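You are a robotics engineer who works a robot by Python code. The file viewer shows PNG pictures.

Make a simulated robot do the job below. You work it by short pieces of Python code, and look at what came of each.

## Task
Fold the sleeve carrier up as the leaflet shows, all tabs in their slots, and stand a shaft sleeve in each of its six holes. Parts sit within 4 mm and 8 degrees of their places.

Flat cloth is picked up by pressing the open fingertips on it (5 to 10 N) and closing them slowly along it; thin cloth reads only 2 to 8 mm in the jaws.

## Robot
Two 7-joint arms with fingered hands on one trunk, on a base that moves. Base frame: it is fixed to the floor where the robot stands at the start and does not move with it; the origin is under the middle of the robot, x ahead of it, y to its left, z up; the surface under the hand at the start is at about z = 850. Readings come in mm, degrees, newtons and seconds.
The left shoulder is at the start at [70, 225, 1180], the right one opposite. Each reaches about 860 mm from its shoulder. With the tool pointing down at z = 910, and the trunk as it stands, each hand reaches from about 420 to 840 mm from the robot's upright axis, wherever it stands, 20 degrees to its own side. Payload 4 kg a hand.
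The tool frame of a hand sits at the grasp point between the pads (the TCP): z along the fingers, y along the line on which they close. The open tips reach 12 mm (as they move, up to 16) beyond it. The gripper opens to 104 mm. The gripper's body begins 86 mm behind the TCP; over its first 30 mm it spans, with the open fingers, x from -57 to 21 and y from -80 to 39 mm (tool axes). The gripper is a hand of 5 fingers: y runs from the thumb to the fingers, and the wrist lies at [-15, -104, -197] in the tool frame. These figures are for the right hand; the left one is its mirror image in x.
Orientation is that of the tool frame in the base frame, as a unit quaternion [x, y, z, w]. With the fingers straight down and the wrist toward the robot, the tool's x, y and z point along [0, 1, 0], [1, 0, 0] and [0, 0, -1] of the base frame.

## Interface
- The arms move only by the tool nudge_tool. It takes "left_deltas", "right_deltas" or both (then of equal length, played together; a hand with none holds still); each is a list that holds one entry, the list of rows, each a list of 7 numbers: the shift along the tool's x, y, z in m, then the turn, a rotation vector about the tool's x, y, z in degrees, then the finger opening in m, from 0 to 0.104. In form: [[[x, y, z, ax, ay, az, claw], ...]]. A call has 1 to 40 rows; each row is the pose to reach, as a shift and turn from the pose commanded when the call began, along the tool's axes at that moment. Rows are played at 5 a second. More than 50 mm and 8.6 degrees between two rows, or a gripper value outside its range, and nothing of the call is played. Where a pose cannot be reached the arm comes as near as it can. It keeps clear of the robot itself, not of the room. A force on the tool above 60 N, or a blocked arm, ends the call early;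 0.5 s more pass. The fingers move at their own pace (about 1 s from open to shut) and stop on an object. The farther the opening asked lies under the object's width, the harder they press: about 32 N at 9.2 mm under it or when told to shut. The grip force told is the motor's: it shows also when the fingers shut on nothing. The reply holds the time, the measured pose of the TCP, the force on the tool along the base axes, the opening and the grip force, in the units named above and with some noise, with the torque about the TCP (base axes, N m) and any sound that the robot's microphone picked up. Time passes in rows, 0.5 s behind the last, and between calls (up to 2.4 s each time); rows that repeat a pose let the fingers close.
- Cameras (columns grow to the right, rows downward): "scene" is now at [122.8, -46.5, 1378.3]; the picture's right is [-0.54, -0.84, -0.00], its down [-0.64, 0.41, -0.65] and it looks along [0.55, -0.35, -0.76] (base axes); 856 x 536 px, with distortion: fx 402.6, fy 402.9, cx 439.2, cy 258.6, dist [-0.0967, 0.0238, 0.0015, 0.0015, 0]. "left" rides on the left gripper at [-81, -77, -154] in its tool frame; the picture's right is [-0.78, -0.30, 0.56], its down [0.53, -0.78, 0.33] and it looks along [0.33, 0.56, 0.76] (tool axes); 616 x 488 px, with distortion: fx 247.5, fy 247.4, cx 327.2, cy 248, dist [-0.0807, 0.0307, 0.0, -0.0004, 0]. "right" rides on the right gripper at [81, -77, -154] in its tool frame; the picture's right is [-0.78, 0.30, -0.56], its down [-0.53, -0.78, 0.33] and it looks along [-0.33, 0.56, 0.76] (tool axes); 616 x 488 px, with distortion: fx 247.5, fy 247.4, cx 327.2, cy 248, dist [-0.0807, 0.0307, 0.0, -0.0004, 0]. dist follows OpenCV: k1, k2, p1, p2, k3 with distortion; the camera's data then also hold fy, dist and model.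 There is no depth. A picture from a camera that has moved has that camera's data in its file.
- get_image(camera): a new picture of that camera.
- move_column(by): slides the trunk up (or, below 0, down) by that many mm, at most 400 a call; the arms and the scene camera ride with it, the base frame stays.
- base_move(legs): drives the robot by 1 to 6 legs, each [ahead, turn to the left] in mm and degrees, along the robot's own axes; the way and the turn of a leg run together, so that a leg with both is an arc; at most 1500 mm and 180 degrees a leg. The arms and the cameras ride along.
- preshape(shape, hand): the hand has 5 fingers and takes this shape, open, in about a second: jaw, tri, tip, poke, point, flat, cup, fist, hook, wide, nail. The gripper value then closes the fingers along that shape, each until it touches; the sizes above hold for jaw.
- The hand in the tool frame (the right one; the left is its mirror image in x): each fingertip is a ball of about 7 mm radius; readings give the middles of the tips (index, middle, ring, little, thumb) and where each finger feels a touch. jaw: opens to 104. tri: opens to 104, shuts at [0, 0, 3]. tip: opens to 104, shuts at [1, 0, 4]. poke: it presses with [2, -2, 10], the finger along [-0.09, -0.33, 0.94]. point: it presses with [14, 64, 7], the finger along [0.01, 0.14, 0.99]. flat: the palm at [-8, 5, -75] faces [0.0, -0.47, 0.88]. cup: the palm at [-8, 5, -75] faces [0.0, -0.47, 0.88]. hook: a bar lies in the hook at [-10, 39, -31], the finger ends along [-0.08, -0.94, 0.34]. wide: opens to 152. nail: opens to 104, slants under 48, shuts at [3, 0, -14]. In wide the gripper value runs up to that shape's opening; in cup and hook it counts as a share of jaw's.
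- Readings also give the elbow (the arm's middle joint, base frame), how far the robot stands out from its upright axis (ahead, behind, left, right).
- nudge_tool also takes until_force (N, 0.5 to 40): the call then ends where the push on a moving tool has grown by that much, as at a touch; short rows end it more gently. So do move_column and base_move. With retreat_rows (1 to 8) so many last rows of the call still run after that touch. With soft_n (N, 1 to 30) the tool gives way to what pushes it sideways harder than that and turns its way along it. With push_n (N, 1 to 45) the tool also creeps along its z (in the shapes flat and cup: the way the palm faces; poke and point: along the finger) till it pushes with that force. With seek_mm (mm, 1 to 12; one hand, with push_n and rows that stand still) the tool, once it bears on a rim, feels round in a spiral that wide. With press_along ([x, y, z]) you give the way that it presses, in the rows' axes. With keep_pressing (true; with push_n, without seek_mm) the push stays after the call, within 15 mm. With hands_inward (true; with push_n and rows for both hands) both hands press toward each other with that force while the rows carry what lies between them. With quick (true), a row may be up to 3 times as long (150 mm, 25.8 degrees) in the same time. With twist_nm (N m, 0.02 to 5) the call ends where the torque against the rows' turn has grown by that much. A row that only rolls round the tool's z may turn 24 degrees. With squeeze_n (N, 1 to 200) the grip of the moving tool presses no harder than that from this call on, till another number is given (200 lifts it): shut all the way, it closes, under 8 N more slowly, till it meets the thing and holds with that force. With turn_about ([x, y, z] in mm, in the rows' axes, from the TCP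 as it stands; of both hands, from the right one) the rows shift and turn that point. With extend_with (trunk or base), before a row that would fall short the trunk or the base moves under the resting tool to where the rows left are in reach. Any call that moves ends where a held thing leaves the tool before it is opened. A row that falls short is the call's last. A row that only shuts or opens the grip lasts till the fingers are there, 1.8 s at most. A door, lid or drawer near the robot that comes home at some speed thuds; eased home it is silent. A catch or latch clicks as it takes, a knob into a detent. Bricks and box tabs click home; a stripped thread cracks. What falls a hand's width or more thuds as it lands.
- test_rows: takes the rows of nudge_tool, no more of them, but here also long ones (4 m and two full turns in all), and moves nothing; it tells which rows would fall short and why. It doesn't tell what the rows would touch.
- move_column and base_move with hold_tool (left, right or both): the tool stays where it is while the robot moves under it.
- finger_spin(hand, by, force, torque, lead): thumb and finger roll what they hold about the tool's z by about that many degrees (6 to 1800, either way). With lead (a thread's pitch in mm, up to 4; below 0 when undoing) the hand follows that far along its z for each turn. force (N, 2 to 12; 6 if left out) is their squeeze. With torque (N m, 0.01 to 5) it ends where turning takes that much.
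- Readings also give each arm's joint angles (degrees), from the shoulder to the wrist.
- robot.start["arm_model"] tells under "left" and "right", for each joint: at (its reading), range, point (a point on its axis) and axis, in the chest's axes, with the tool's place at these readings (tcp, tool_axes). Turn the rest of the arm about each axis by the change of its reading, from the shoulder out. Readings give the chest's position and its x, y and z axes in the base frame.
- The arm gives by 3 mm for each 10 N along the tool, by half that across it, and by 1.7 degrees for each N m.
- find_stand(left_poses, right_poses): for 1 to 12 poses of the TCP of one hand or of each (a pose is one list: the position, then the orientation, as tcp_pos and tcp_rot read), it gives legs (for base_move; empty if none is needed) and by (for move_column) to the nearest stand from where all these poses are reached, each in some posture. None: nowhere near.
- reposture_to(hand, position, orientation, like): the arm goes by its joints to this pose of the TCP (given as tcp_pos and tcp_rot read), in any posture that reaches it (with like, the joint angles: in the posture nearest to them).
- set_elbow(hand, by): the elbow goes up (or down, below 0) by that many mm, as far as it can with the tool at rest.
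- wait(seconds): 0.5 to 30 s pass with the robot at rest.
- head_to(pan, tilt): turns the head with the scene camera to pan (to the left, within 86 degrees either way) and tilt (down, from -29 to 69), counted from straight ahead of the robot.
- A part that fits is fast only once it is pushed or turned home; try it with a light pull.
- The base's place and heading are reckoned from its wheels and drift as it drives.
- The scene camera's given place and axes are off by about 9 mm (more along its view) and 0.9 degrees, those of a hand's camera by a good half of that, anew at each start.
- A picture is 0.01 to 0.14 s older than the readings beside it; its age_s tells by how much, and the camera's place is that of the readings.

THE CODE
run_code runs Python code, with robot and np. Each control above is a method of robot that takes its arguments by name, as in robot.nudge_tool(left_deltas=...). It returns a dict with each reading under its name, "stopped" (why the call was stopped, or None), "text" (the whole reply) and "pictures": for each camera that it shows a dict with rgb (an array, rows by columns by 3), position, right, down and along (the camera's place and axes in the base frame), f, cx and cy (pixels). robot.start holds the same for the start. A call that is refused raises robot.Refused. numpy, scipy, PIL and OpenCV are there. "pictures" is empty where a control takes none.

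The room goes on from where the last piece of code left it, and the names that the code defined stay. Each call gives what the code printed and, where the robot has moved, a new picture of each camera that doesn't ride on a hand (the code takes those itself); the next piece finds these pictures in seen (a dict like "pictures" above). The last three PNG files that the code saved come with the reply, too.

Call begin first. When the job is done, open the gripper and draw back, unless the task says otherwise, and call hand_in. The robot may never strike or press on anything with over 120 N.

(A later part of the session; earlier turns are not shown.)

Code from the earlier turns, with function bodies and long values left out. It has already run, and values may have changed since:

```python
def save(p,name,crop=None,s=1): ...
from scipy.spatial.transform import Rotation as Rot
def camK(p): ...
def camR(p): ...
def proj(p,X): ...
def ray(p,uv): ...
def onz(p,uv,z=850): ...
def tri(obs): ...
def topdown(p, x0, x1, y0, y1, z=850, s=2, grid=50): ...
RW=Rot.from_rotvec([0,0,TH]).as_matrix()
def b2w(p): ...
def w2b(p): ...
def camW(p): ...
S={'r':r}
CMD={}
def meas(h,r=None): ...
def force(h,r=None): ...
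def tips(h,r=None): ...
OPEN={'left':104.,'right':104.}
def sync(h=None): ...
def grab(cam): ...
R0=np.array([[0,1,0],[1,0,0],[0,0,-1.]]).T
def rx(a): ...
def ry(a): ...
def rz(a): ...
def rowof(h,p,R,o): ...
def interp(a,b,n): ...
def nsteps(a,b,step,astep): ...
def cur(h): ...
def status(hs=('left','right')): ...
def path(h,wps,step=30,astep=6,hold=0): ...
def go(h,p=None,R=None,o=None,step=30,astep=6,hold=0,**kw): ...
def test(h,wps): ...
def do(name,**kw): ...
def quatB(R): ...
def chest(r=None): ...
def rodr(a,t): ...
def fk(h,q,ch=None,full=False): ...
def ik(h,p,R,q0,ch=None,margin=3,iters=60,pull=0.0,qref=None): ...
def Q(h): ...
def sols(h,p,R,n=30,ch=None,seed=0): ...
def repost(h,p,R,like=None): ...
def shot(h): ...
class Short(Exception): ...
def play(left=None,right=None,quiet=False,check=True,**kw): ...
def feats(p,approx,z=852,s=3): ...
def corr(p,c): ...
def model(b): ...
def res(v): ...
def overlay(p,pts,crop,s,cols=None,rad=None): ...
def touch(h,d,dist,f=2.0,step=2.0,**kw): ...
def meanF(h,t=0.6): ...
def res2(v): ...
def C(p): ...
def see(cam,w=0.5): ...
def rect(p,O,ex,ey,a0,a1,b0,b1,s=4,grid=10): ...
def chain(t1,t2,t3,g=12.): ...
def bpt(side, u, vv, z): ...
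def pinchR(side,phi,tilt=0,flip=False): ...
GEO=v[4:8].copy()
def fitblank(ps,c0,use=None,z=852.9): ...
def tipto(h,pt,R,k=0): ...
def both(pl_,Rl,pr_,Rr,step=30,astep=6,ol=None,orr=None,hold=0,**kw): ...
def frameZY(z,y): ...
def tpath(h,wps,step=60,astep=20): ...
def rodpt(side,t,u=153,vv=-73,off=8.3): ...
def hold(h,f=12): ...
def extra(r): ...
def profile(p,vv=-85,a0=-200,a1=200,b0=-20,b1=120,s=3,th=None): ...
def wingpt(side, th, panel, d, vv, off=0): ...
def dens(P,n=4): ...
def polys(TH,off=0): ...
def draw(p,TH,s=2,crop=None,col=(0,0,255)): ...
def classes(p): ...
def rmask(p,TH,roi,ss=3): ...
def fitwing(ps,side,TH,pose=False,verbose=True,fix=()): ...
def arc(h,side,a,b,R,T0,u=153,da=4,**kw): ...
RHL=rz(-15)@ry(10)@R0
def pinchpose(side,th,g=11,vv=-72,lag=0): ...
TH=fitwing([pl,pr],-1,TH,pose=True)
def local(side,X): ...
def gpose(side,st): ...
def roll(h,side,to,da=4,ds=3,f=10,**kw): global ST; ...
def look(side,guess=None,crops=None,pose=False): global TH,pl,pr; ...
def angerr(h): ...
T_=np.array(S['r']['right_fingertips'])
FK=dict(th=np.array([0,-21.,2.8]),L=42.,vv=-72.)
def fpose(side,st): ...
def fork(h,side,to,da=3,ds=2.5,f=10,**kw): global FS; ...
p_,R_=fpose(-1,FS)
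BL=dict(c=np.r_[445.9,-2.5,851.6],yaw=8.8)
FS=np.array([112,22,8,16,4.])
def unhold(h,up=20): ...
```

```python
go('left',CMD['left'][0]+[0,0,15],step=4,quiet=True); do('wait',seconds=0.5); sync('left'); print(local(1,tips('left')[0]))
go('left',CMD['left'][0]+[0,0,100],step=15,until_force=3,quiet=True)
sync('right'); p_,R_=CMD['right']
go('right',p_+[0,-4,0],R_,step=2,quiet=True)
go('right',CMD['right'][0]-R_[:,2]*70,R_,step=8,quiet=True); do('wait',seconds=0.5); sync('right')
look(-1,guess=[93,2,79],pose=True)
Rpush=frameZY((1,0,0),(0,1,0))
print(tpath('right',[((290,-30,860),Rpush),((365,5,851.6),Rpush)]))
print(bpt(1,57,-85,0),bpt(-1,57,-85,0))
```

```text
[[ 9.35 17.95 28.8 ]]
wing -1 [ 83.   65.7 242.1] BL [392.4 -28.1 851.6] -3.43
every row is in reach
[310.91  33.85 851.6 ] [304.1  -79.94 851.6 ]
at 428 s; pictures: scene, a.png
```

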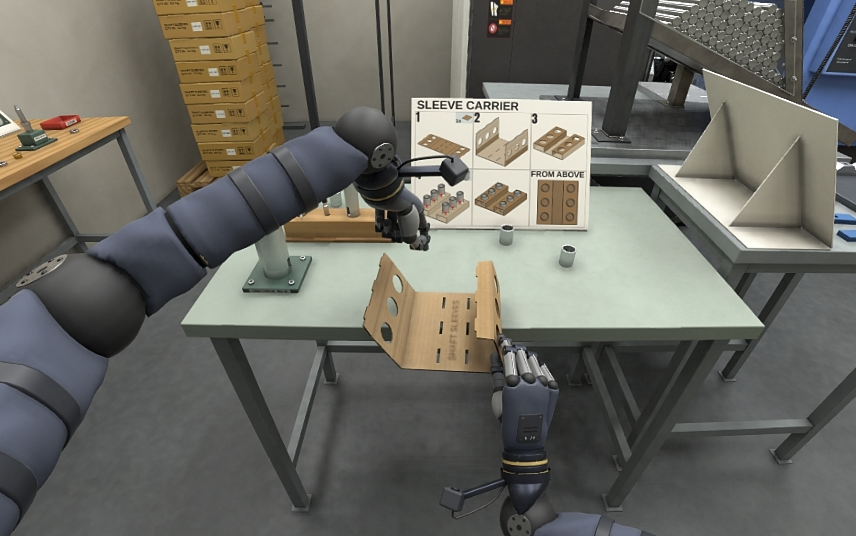

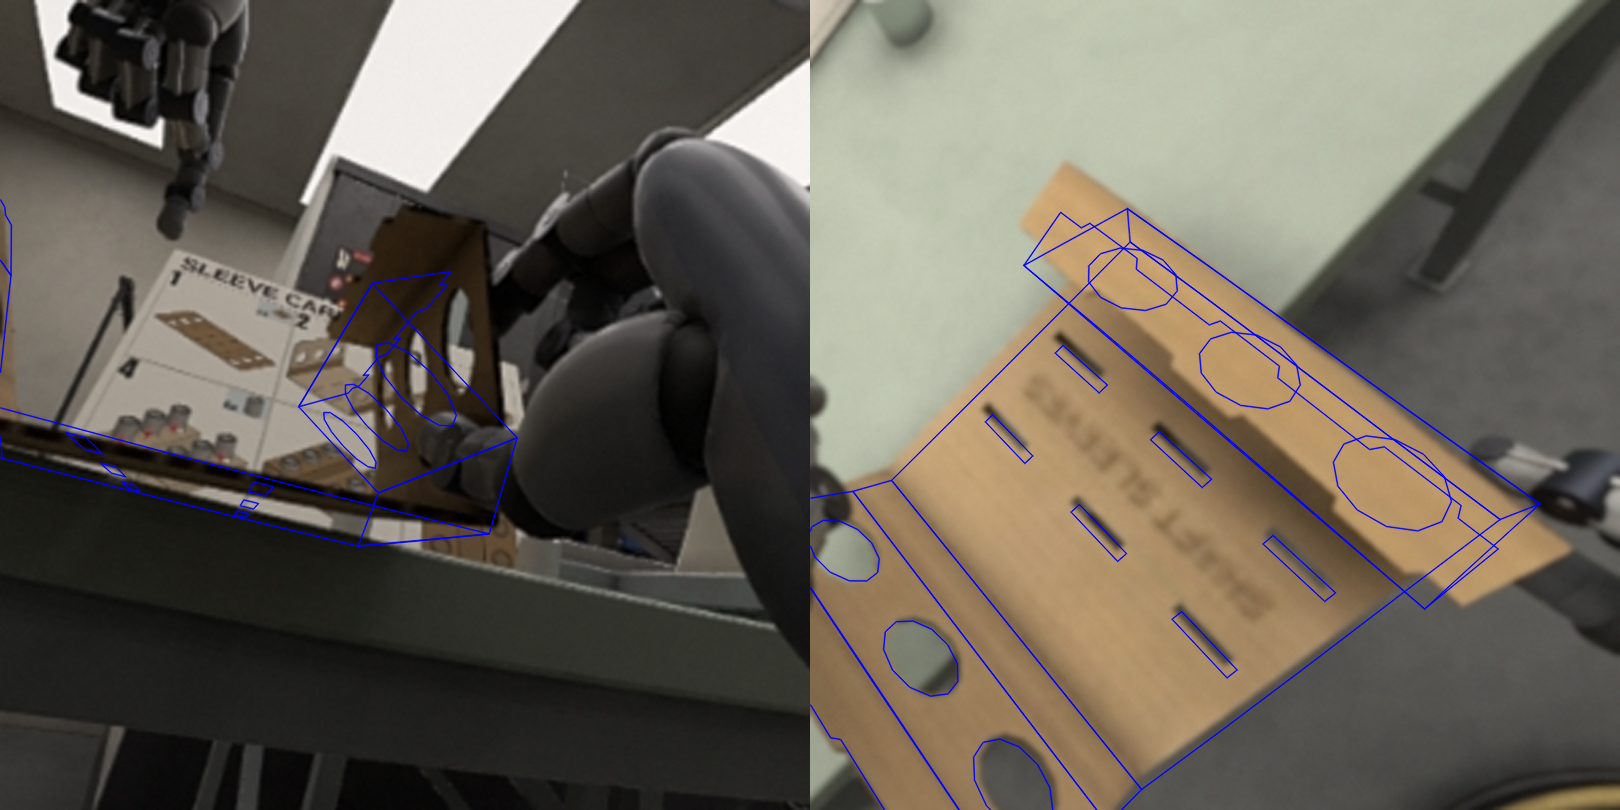

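```python
p_,R_=CMD['right']
play(right=path('right',[(p_+[30,16,0],R_)],step=3),quiet=True)
print(meanF('right',0.6),S['r'].get('right_touch'))
pl=see('left',0); pr=see('right',0); s=see('scene',0)
save(np.hstack([pl['rgb'],pr['rgb']]),'a.png',s=1.4)
save(topdown(pl,280,600,-150,150,z=852.7,s=2.5,grid=20),'b.png')
```

```text
[ 0.37 -0.03  0.02] None
at 431 s; pictures: scene, a.png, b.png
```

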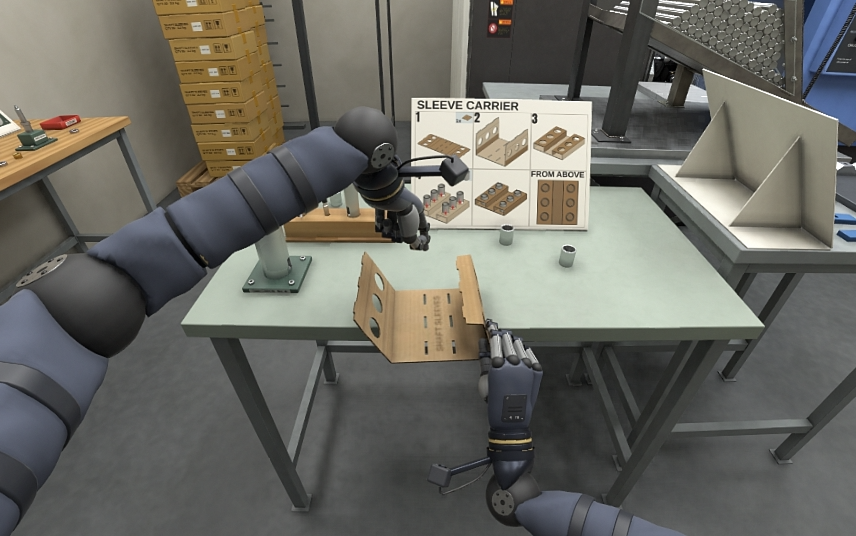

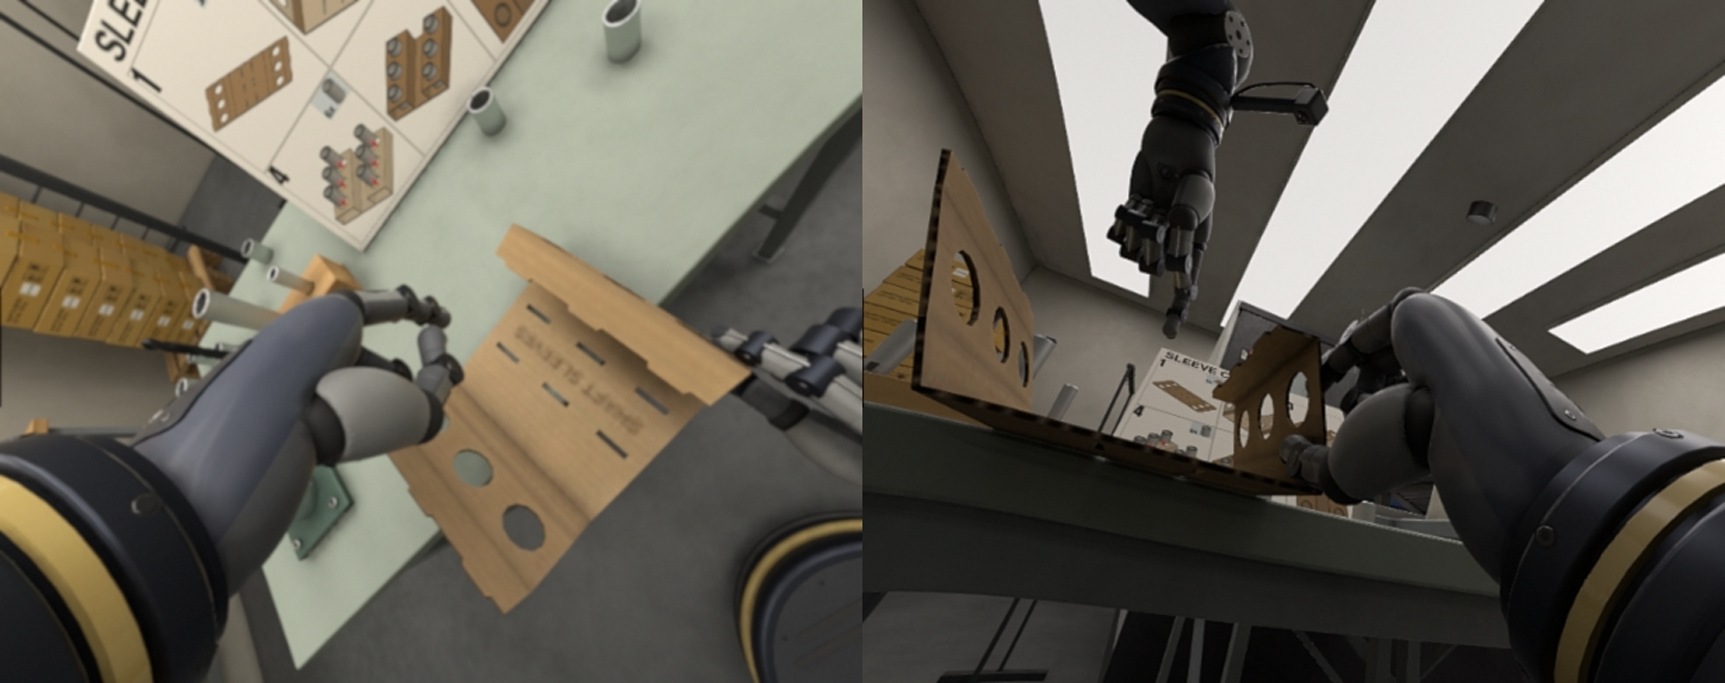

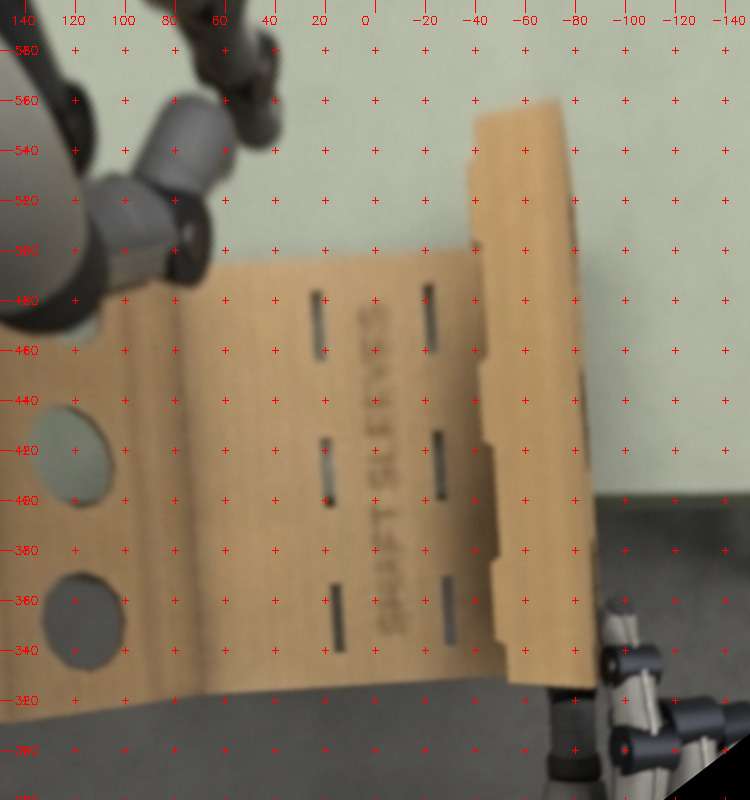

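```python
p_,R_=CMD['right']
play(right=path('right',[(p_+[34,20,0],R_)],step=3),quiet=True)
print(meanF('right',0.6),S['r'].get('right_touch'))
pl=see('left',0); pr=see('right',0)
save(np.hstack([pl['rgb'],pr['rgb']]),'a.png',s=1.4)
save(topdown(pl,280,600,-150,150,z=852.7,s=2.5,grid=20),'b.png')
```

```text
[ 0.26 -0.34  0.34] [[6.1, 19.8, 0.0], None, None, None, [-6.4, -20.1, 4.7]]
at 435 s; pictures: scene, a.png, b.png
```

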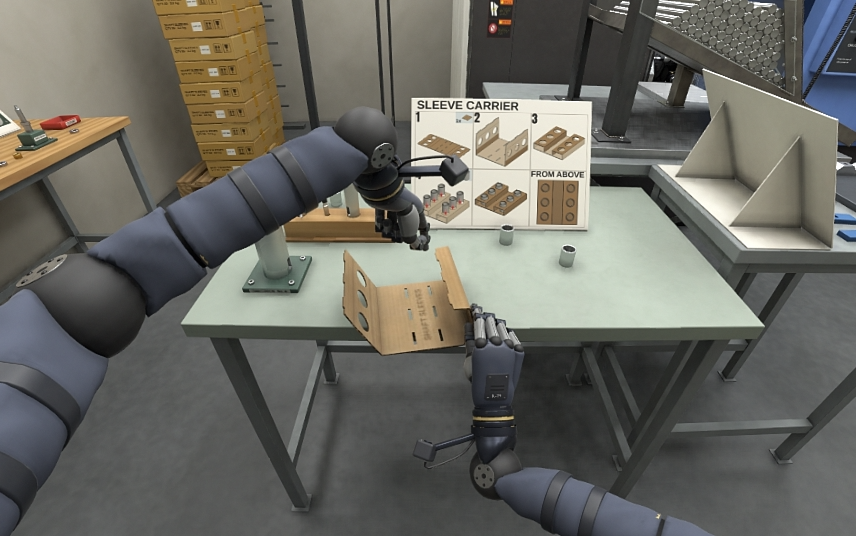

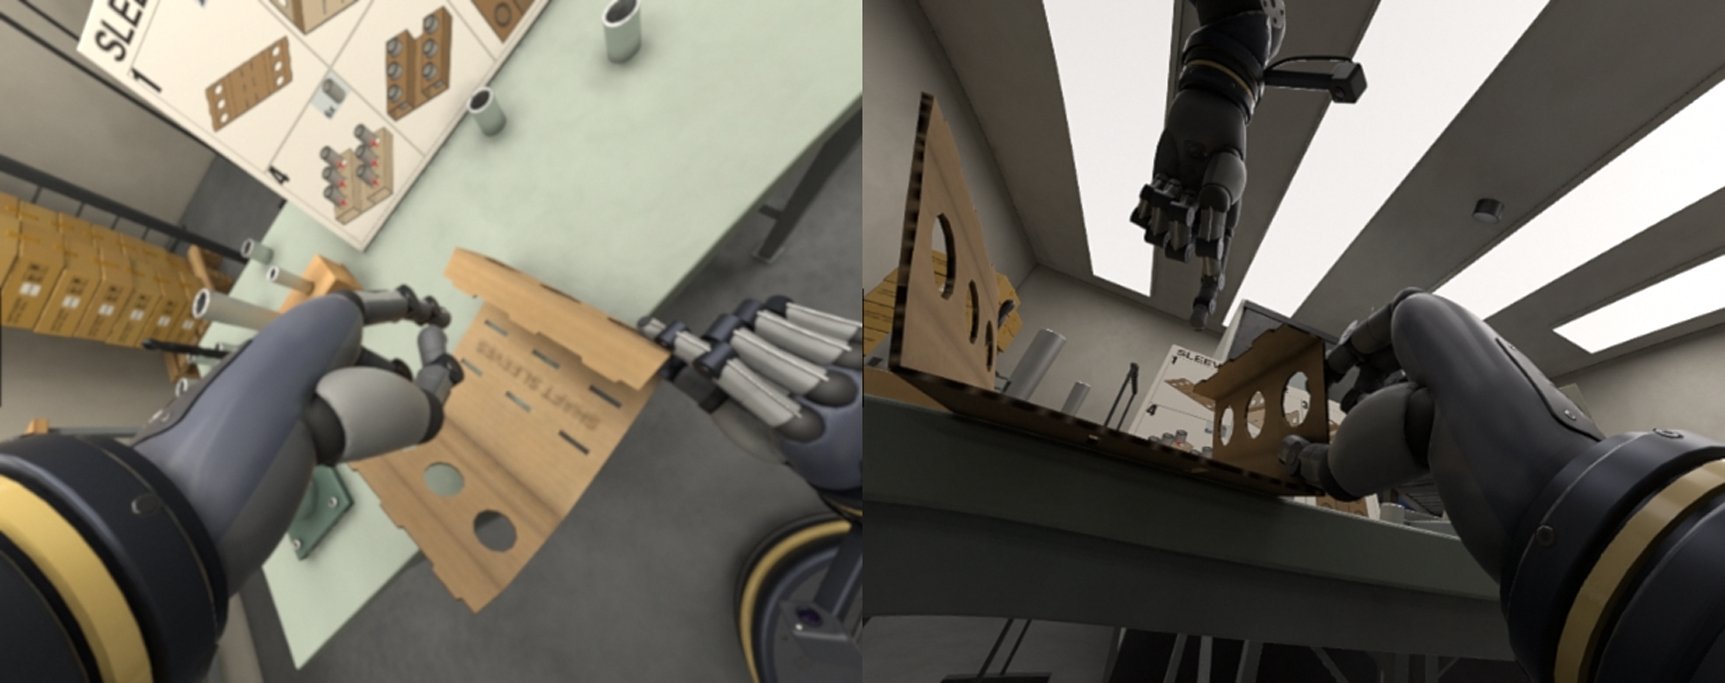

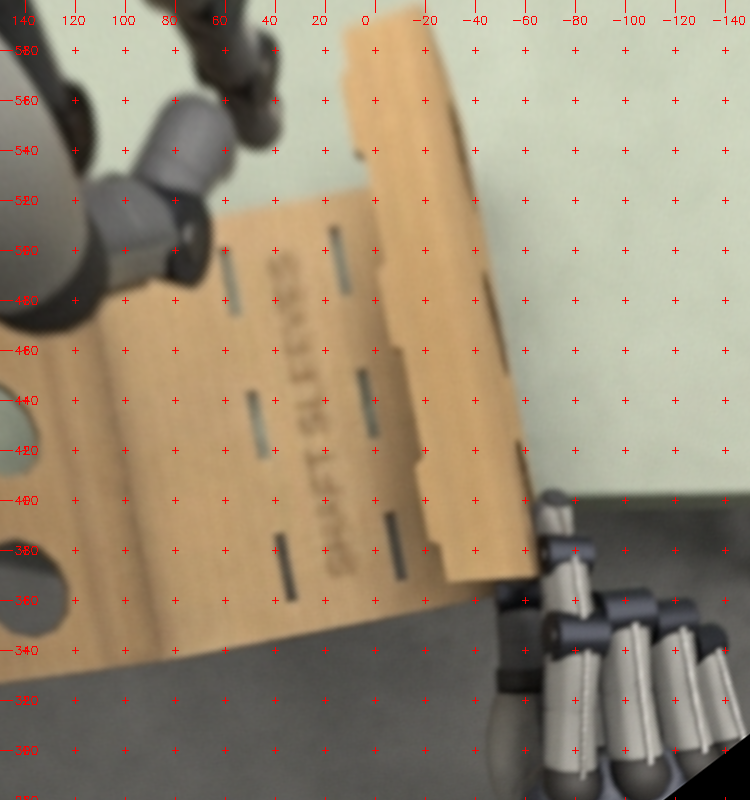

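```python
def slots(ps,c0): 
    global BL
    c=fitblank(ps,c0,use=[6,7,8,9,10,11]); BL=dict(c=np.r_[c[:2],851.6],yaw=c[2]); return c
slots([pl],[434,25,11])
RPL=rz(-5)@ry(-8)@R0
pt=bpt(1,45,-85,0); print(pt)
go('left',tipto('left',[pt[0]-35,pt[1],990],RPL),RPL,quiet=True)
go('left',tipto('left',[pt[0]-22,pt[1],850],RPL),RPL,step=12,until_force=3)
go('left',tipto('left',[pt[0]-7+17,pt[1],850],RPL),RPL,step=3,until_force=3)
pl=see('left'); save(topdown(pl,280,600,-150,150,z=852.7,s=2.5,grid=20),'b.png')
c=slots([pl],[443,16,4])
```

```text
blank [433.92  24.84  10.88] n 3 rms 0.17
[341.95  52.98 851.6 ]
L p [259.5  72.2 841.4] dcmd [-0.2 -0.9 -0.1] dang 0.5 F [-0.1  0.3 -0.1] w 0.0 g 0.1 q [ 65  36 -86 120  23 -81  81]
L p [291.4  72.7 841.7] dcmd [-0.2 -0.4  0.2] dang 0.3 F [-0.2 -0.6 -0.5] w 0.0 g 0.1 q [ 66  35 -85 114  25 -78  78]
blank [448.77  14.15   1.7 ] n 5 rms 0.36
at 446 s; pictures: scene, b.png
```

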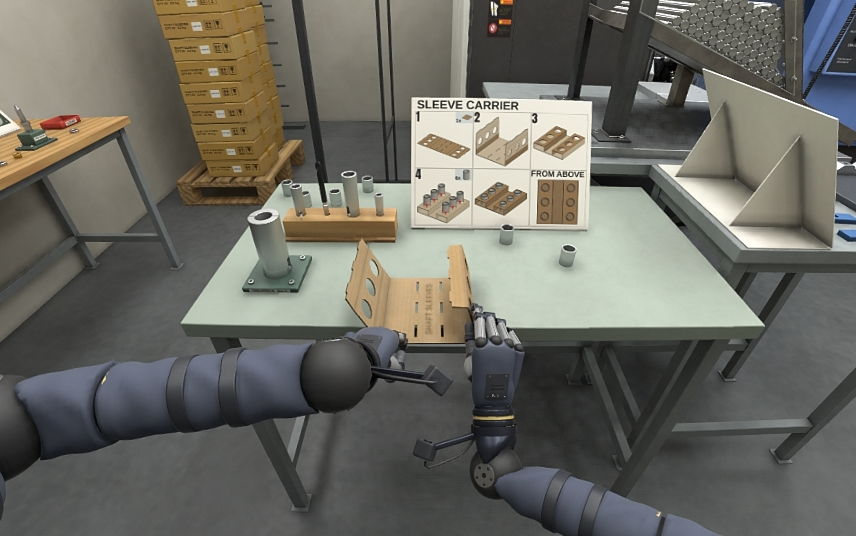

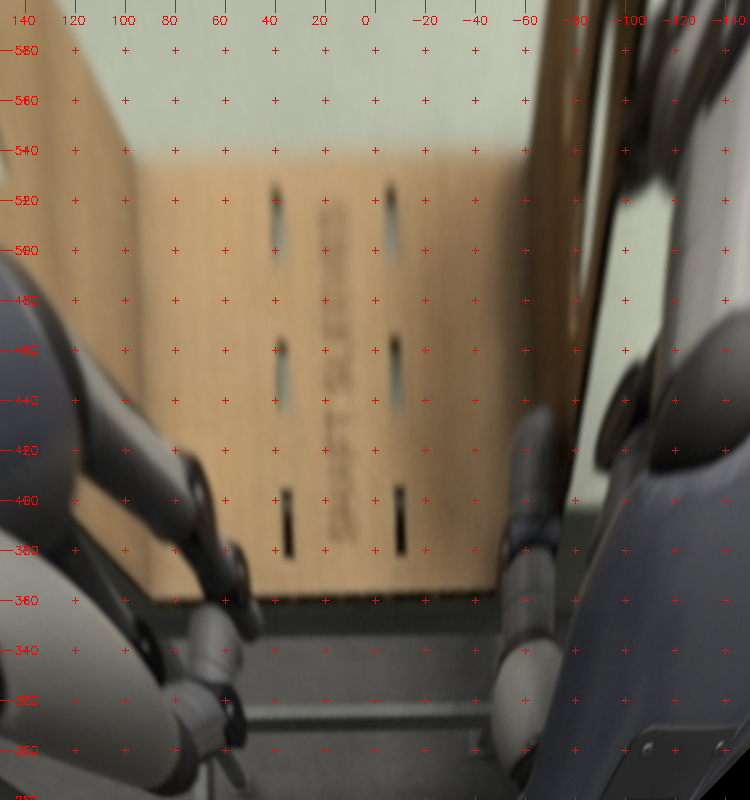

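```python
go('left',CMD['left'][0]+[-15,0,0],step=6,quiet=True)
go('left',CMD['left'][0]+[0,-10,70],step=15,quiet=True)
go('left',tipto('left',bpt(1,22,-28,45),RHL),RHL,step=12,until_force=3,quiet=True)
pl=see('left'); c=slots([pl],[448.8,14.2,1.7])
go('left',tipto('left',bpt(1,22,-28,20),RHL),RHL,step=12,until_force=3,quiet=True)
touch('left',(0,0,-1),20,f=3,step=1.5); print(local(1,tips('left')[0]))
def hold(h,f,shift=(0,0,0),n=5,keep=True):
    p,R=CMD[h]; sh=np.array(shift,float)
    rows=[(p+sh*min(1,(i+1)/max(1,n-2)),R,OPEN[h]) for i in range(n)]
    kw=dict(keep_pressing=True) if keep else {}
    r=play(**{h:rows},push_n=f,press_along=[float(x) for x in np.array([0,0,-1.])@R],quiet=True,check=False,**kw)
    print('hold',h,meanF(h,0.6),'tip',local(1,tips(h)[0]).round(1)); return r
hold('left',14,(-3,1,0)); hold('left',28,(-4,4,0))
```

```text
blank [446.5   13.68   2.36] n 5 rms 0.29
   >> stopped in row 13 (left hand): the force on the tool changed by as much as was asked; the commanded pose now lies on the row's line, as far along as the tool got
STOPPED stopped in row 13 (left hand): the force on the tool changed by as much as was asked; the commanded pose now lies on the row's line, as far along as the tool got
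L p [361.7  64.5 869.2] dcmd [0. 0. 0.] dang 0.0 F [-0.1  0.3  1.5] w 0.0 g 0.1 q [ 75  26 -79  86  57 -74  45]
[[ 22.75   7.   -28.81]]
hold left [-1.5   1.84 12.45] tip [[ 21.5   7.6 -31.1]]
hold left [-1.82  1.67 25.38] tip [[ 24.4   6.9 -29.3]]
at 461 s; pictures: scene
```

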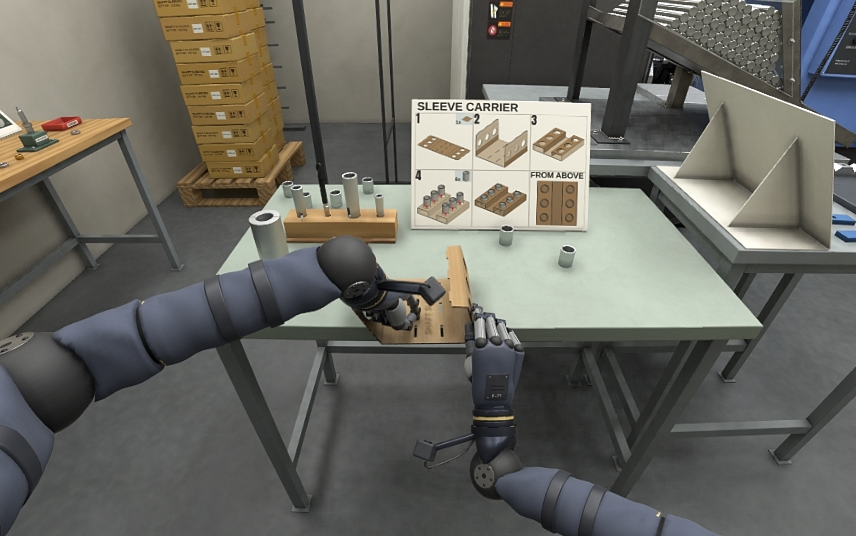

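```python
hold('left',28,(-1,6,0))
look(-1,guess=[95,3,79],pose=True)
print(local(-1,tips('right')[[0,4]]),chain(*TH[-1])[0],meanF('right',0.6),S['r'].get('right_touch'))
```

```text
hold left [ 3.56 -5.46 26.57] tip [[ 21.9   6.4 -28.2]]
wing -1 [93.   6.1 84.2] BL [445.1  20.8 851.6] 0.33
[[ 80.51  64.   -67.9 ]
 [ 75.31  22.42 -68.98]] [[78.    0.  ]
 [76.64 25.46]
 [67.61 81.74]
 [43.15 80.33]
 [40.16 80.16]
 [55.63 81.05]] [-0.01  0.14  0.31] [[5.7, 17.5, 4.3], None, None, None, [-7.1, -23.2, -5.9]]
at 464 s; pictures: scene, a.png
```

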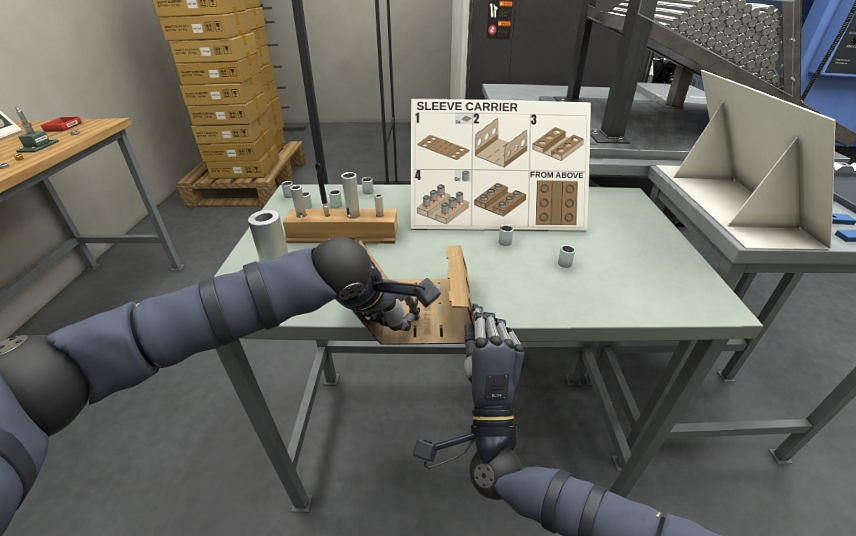

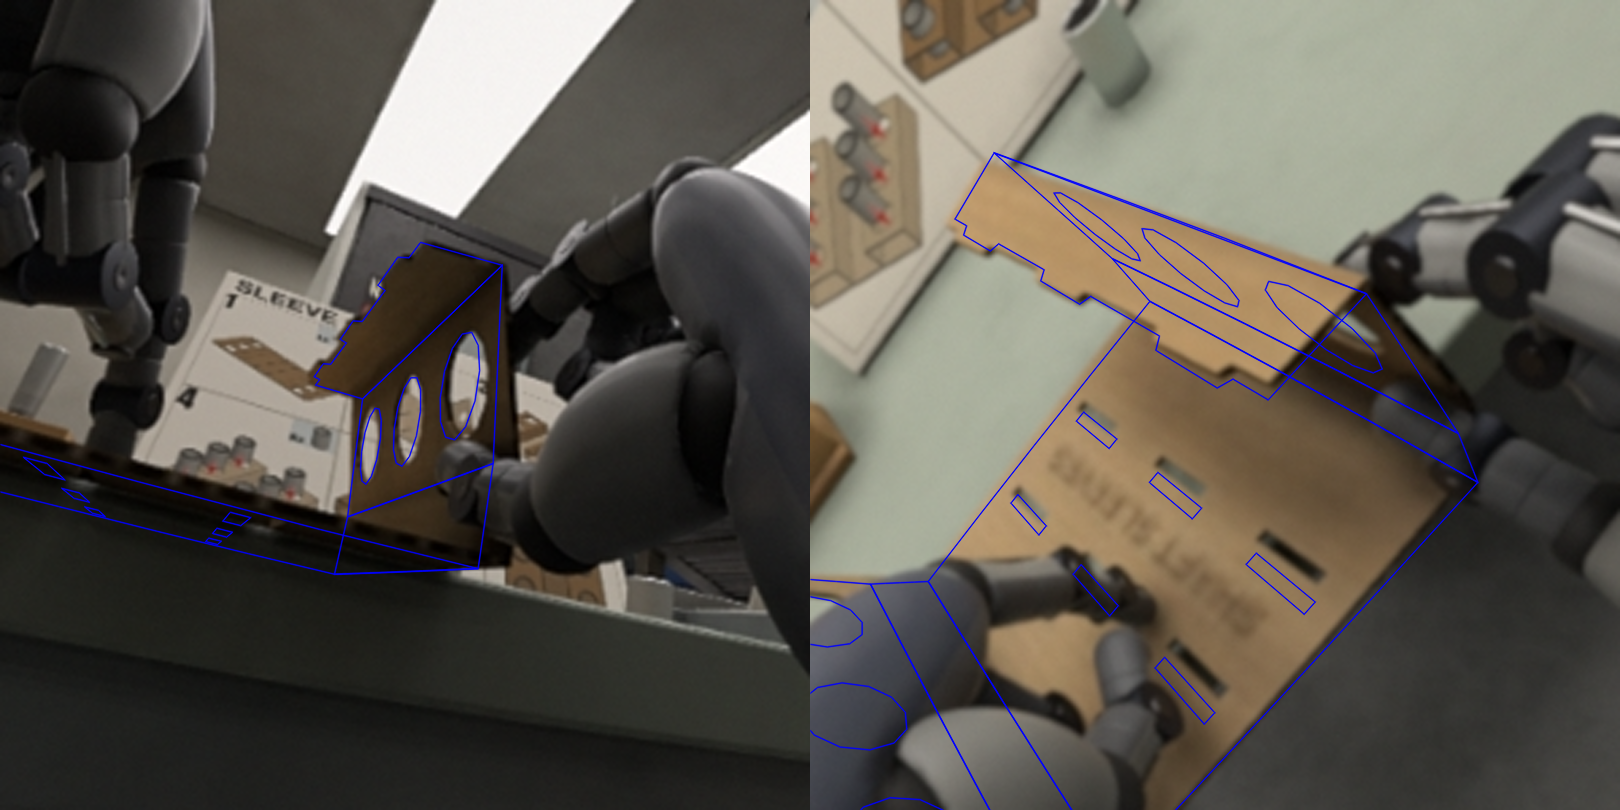

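```python
def look(side,guess=None,cam=None,fit=True):
    global TH,pl,pr,BL
    pl=see('left',0); pr=see('right',0); T=dict(TH); T[side]=list(TH[side] if guess is None else guess)
    p=pl if (cam or ('left' if side==-1 else 'right'))=='left' else pr
    X0=model(np.r_[BL['c'][:2],852.9,BL['yaw'],GEO]); f=feats(p,X0[:,:2],z=852.9)
    if sum(j>=6 for j in f)>=2: slots([p],np.r_[BL['c'][:2],BL['yaw']])
    else: print('few slots')
    TH=fitwing([pl,pr],side,T) if fit else T
    def cr(p):
        uv=np.concatenate([proj(p,o) for o,_ in polys({side:TH[side]})[1:]]); c=np.clip((uv.min(0)+uv.max(0))/2,[150,150],[466,338]).astype(int)
        return (c[0]-150,c[1]-150,c[0]+150,c[1]+150)
    save(np.hstack([draw(p,TH,2.7,cr(p)) for p in(pr,pl)]),'a.png')
BL=dict(c=np.r_[446.5,14,851.6],yaw=2.3)
look(-1,guess=[98,4,79]); print(local(-1,tips('right')[[0,4]]),local(1,tips('left')[0]))
FK['vv']=-71
FS=np.array([98,6,8.5,0,0.]); print(fpose(-1,FS)[0]-meas('right')[0],fpose(-1,FS)[0]-CMD['right'][0],Rot.from_matrix(fpose(-1,FS)[1]@meas('right')[1].T).as_rotvec(degrees=True))
```

```text
blank [446.22  13.67   2.43] n 4 rms 0.15
wing -1 [99.3  4.3 76. ] BL [446.2  13.7 851.6] 2.43
[[ 72.34  63.64 -71.97]
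 [ 65.39  22.42 -72.45]] [[ 21.88   6.67 -27.76]]
[ 1.74 -0.27  1.02] [-1.47 -2.5   2.02] [ 0.94  0.41 -6.66]
at 464 s; pictures: a.png
```

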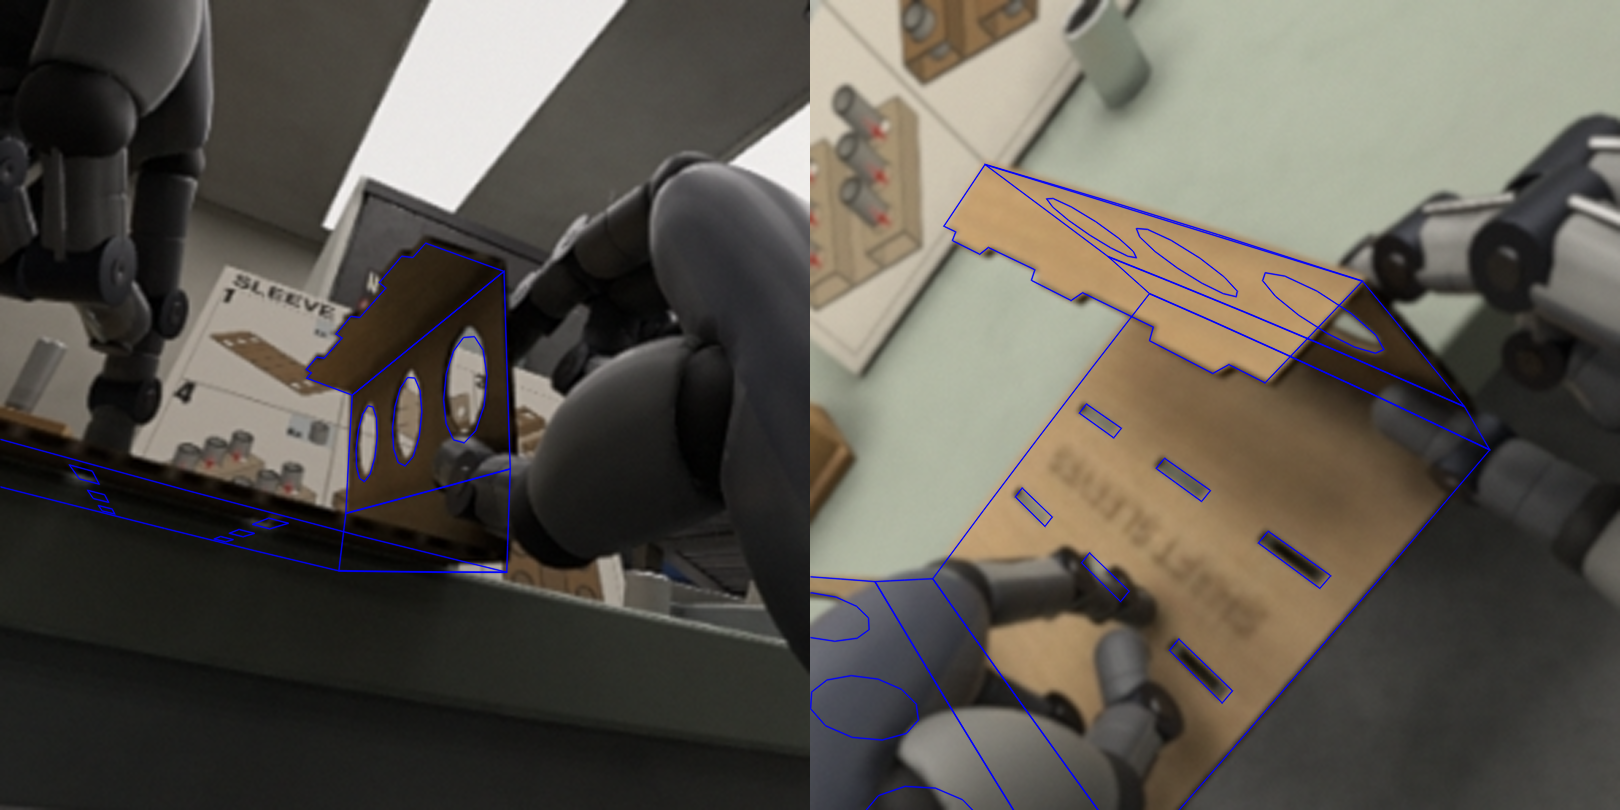

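```python
sync('right')
fork('right',-1,[96,20,8,4,1])
fork('right',-1,[88,42,8,10,4],f=12)
fork('right',-1,[84,52,8,14,7],f=12)
look(-1,guess=[100,35,78])
```

```text
FS [96. 20.  8.  4.  1.] F [-0.05  4.55 -1.85] Tq [ 0.26 -0.01 -0.04] hold [ 4.56 -4.94 29.18] err [ 1.17  3.03 -1.14]
   tips [[-0.4, 18.9, 3.2], [1.0, -21.8, 3.5]] [[5.5, 19.1, 2.5], None, None, None, [-5.3, -24.5, -0.7]] [[60.8, 61.6, -69.3], [64.5, 21.0, -69.0]]
FS [88. 42.  8. 10.  4.] F [1.68 7.48 0.62] Tq [0.27 0.   0.05] hold [ 0.6  -4.56 28.98] err [0.43 4.32 1.7 ]
   tips [[0.0, 19.2, 3.7], [-2.2, -20.5, 3.5]] [[4.6, 18.3, 2.9], None, None, None, [-6.3, -26.6, 2.9]] [[51.9, 60.1, -69.6], [72.1, 25.8, -69.6]]
FS [84. 52.  8. 14.  7.] F [0.18 8.62 1.67] Tq [ 0.29  0.06 -0.08] hold [ 0.66 -5.49 28.35] err [0.69 4.79 3.55]
   tips [[0.0, 19.2, 3.7], [-0.6, -20.5, 1.5]] [[5.0, 18.5, 3.4], None, None, None, [-3.8, -28.4, -3.1]] [[50.2, 57.9, -69.3], [74.5, 26.4, -71.3]]
blank [446.76  17.03   6.91] n 5 rms 0.35
wing -1 [73.4 72.1 77.2] BL [446.8  17.  851.6] 6.91
at 473 s; pictures: scene, a.png
```

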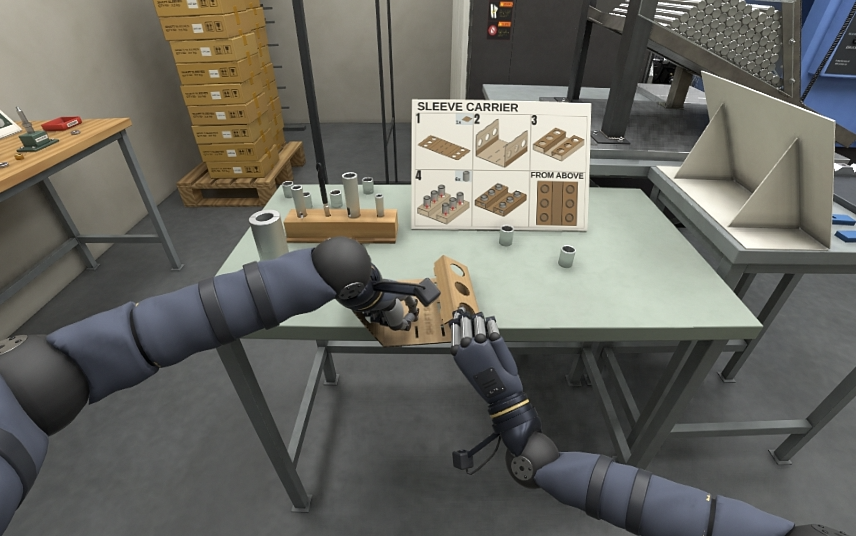

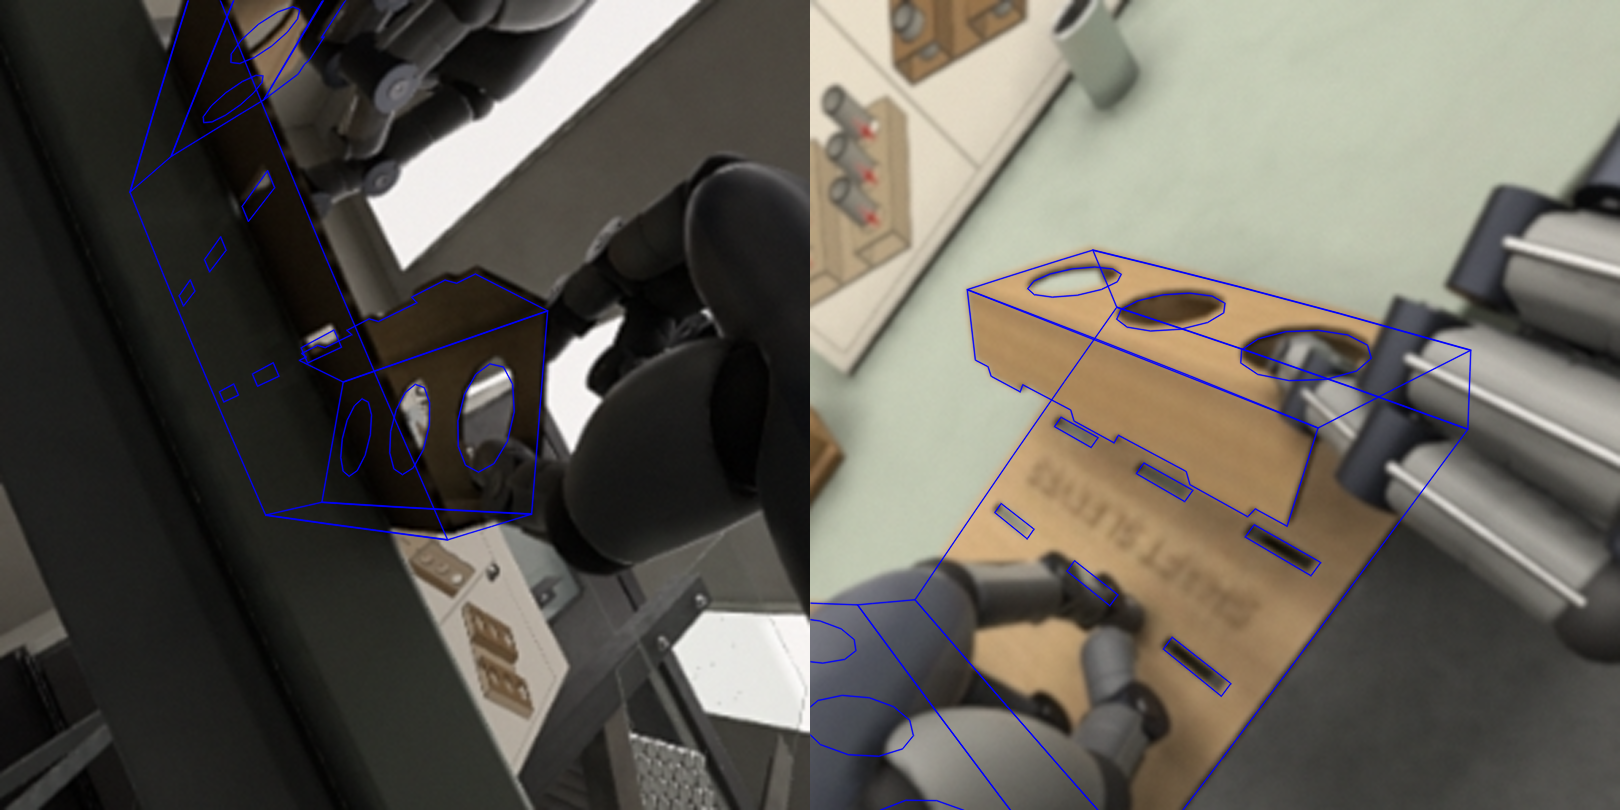

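```python
def fpose(side,st):
    # st: thumb u, thumb z, hand angle
    R=pinchR(side,st[2]); return bpt(side,st[0],FK['vv'],st[1])-R@FK['th'],R
def fstate(side,p,R):
    L=local(side,p+R@FK['th'])[0]; y=rz(-BL['yaw'])@R[:,1]
    return np.array([L[0],L[1],(np.degrees(np.arctan2(y[2],side*y[1]))+90)%360]),L[2]
FS,vv=fstate(-1,*CMD['right']); print(FS,vv,fstate(-1,*meas('right')),local(-1,tips('right')[[0,4]]),chain(*TH[-1])[0])
FK['vv']=vv
fork('right',-1,FS+[-1,-4,12],f=12)
look(-1,guess=[75,84,77]); print(local(-1,tips('right')[[0,4]]),chain(*TH[-1])[0][:5])
```

```text
[ 76.78  22.32 217.52] -77.915537005432 (array([ 71.86,  25.69, 216.71]), np.float64(-76.52554519123358)) [[ 47.91  57.89 -73.95]
 [ 71.94  26.44 -77.84]] [[78.    0.  ]
 [85.28 24.44]
 [38.31 56.73]
 [20.29 40.13]
 [18.09 38.1 ]
 [29.49 48.6 ]]
FS [ 75.78  18.32 229.52] F [-1.23  7.18  3.27] Tq [ 0.15  0.07 -0.09] hold [ 1.51 -5.26 27.82] err [0.33 4.44 4.55]
   tips [[0.0, 19.2, 3.7], [-1.7, -20.5, 3.4]] [[5.7, 18.1, 3.1], None, None, None, [-3.0, -30.8, -4.6]] [[40.9, 49.1, -76.3], [72.0, 24.3, -76.3]]
blank [446.41  17.69   7.62] n 4 rms 0.54
wing -1 [69.9 87.6 72.3] BL [446.4  17.7 851.6] 7.62
[[ 40.7   49.12 -76.5 ]
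 [ 71.75  24.33 -76.97]] [[78.    0.  ]
 [86.77 23.94]
 [34.11 45.76]
 [18.3  27.05]
 [16.37 24.75]]
at 475 s; pictures: scene, a.png
```

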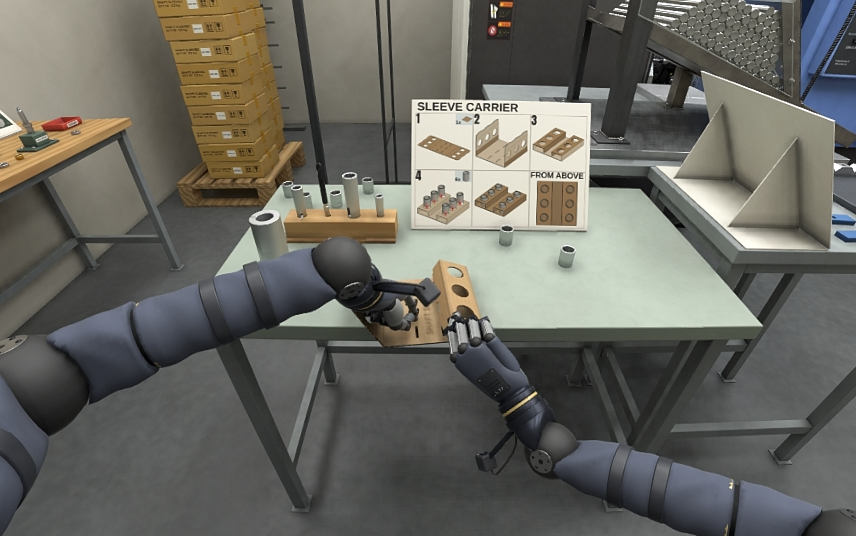

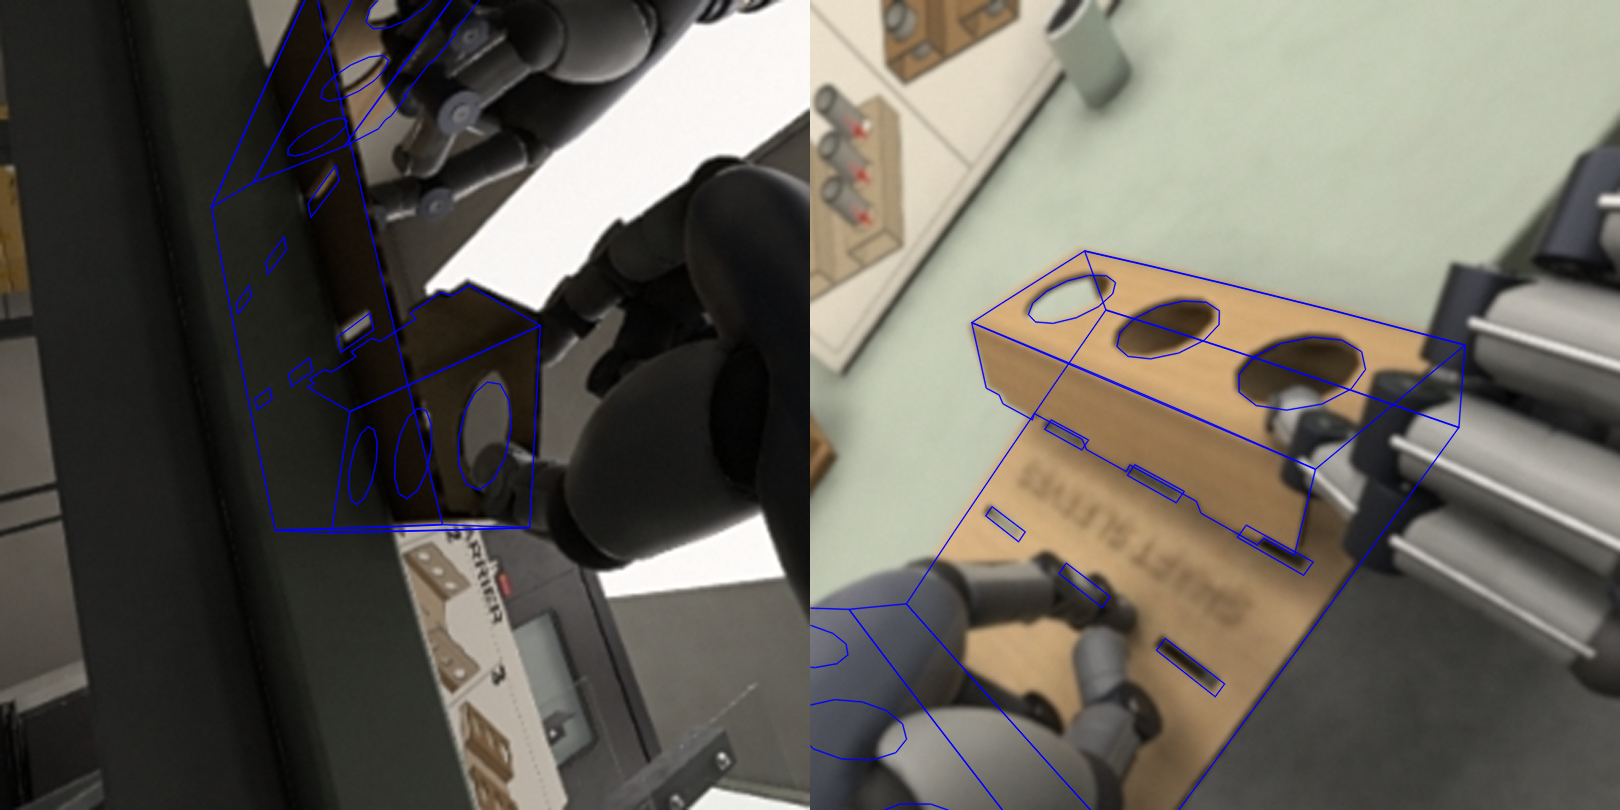

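```python
FS,vv=fstate(-1,*CMD['right']); FK['vv']=vv
fork('right',-1,FS+[-1,-4,13],f=12)
look(-1,guess=[70,100,75]); print(local(-1,tips('right')[[0,4]]),chain(*TH[-1])[0][:5])
save(pl,'b.png',(270,90,490,310),5)
```

```text
FS [ 74.51  14.32 242.52] F [-1.51  6.62  5.14] Tq [ 0.05  0.06 -0.07] hold [ 1.31 -5.09 27.94] err [-0.59  4.61  5.89]
   tips [[0.0, 19.2, 3.7], [-1.7, -20.5, 3.4]] [[4.8, 17.7, 4.0], None, None, None, [-2.2, -30.6, -2.9]] [[34.3, 38.9, -77.8], [70.1, 21.8, -77.9]]
blank [447.72  18.91   8.57] n 2 rms 0.01
wing -1 [72.7 97.4 74.3] BL [447.7  18.9 851.6] 8.57
[[ 33.99  38.94 -79.78]
 [ 69.85  21.82 -80.51]] [[78.    0.  ]
 [85.58 24.35]
 [29.43 34.18]
 [18.82 12.09]
 [17.52  9.39]]
at 477 s; pictures: scene, a.png, b.png
```

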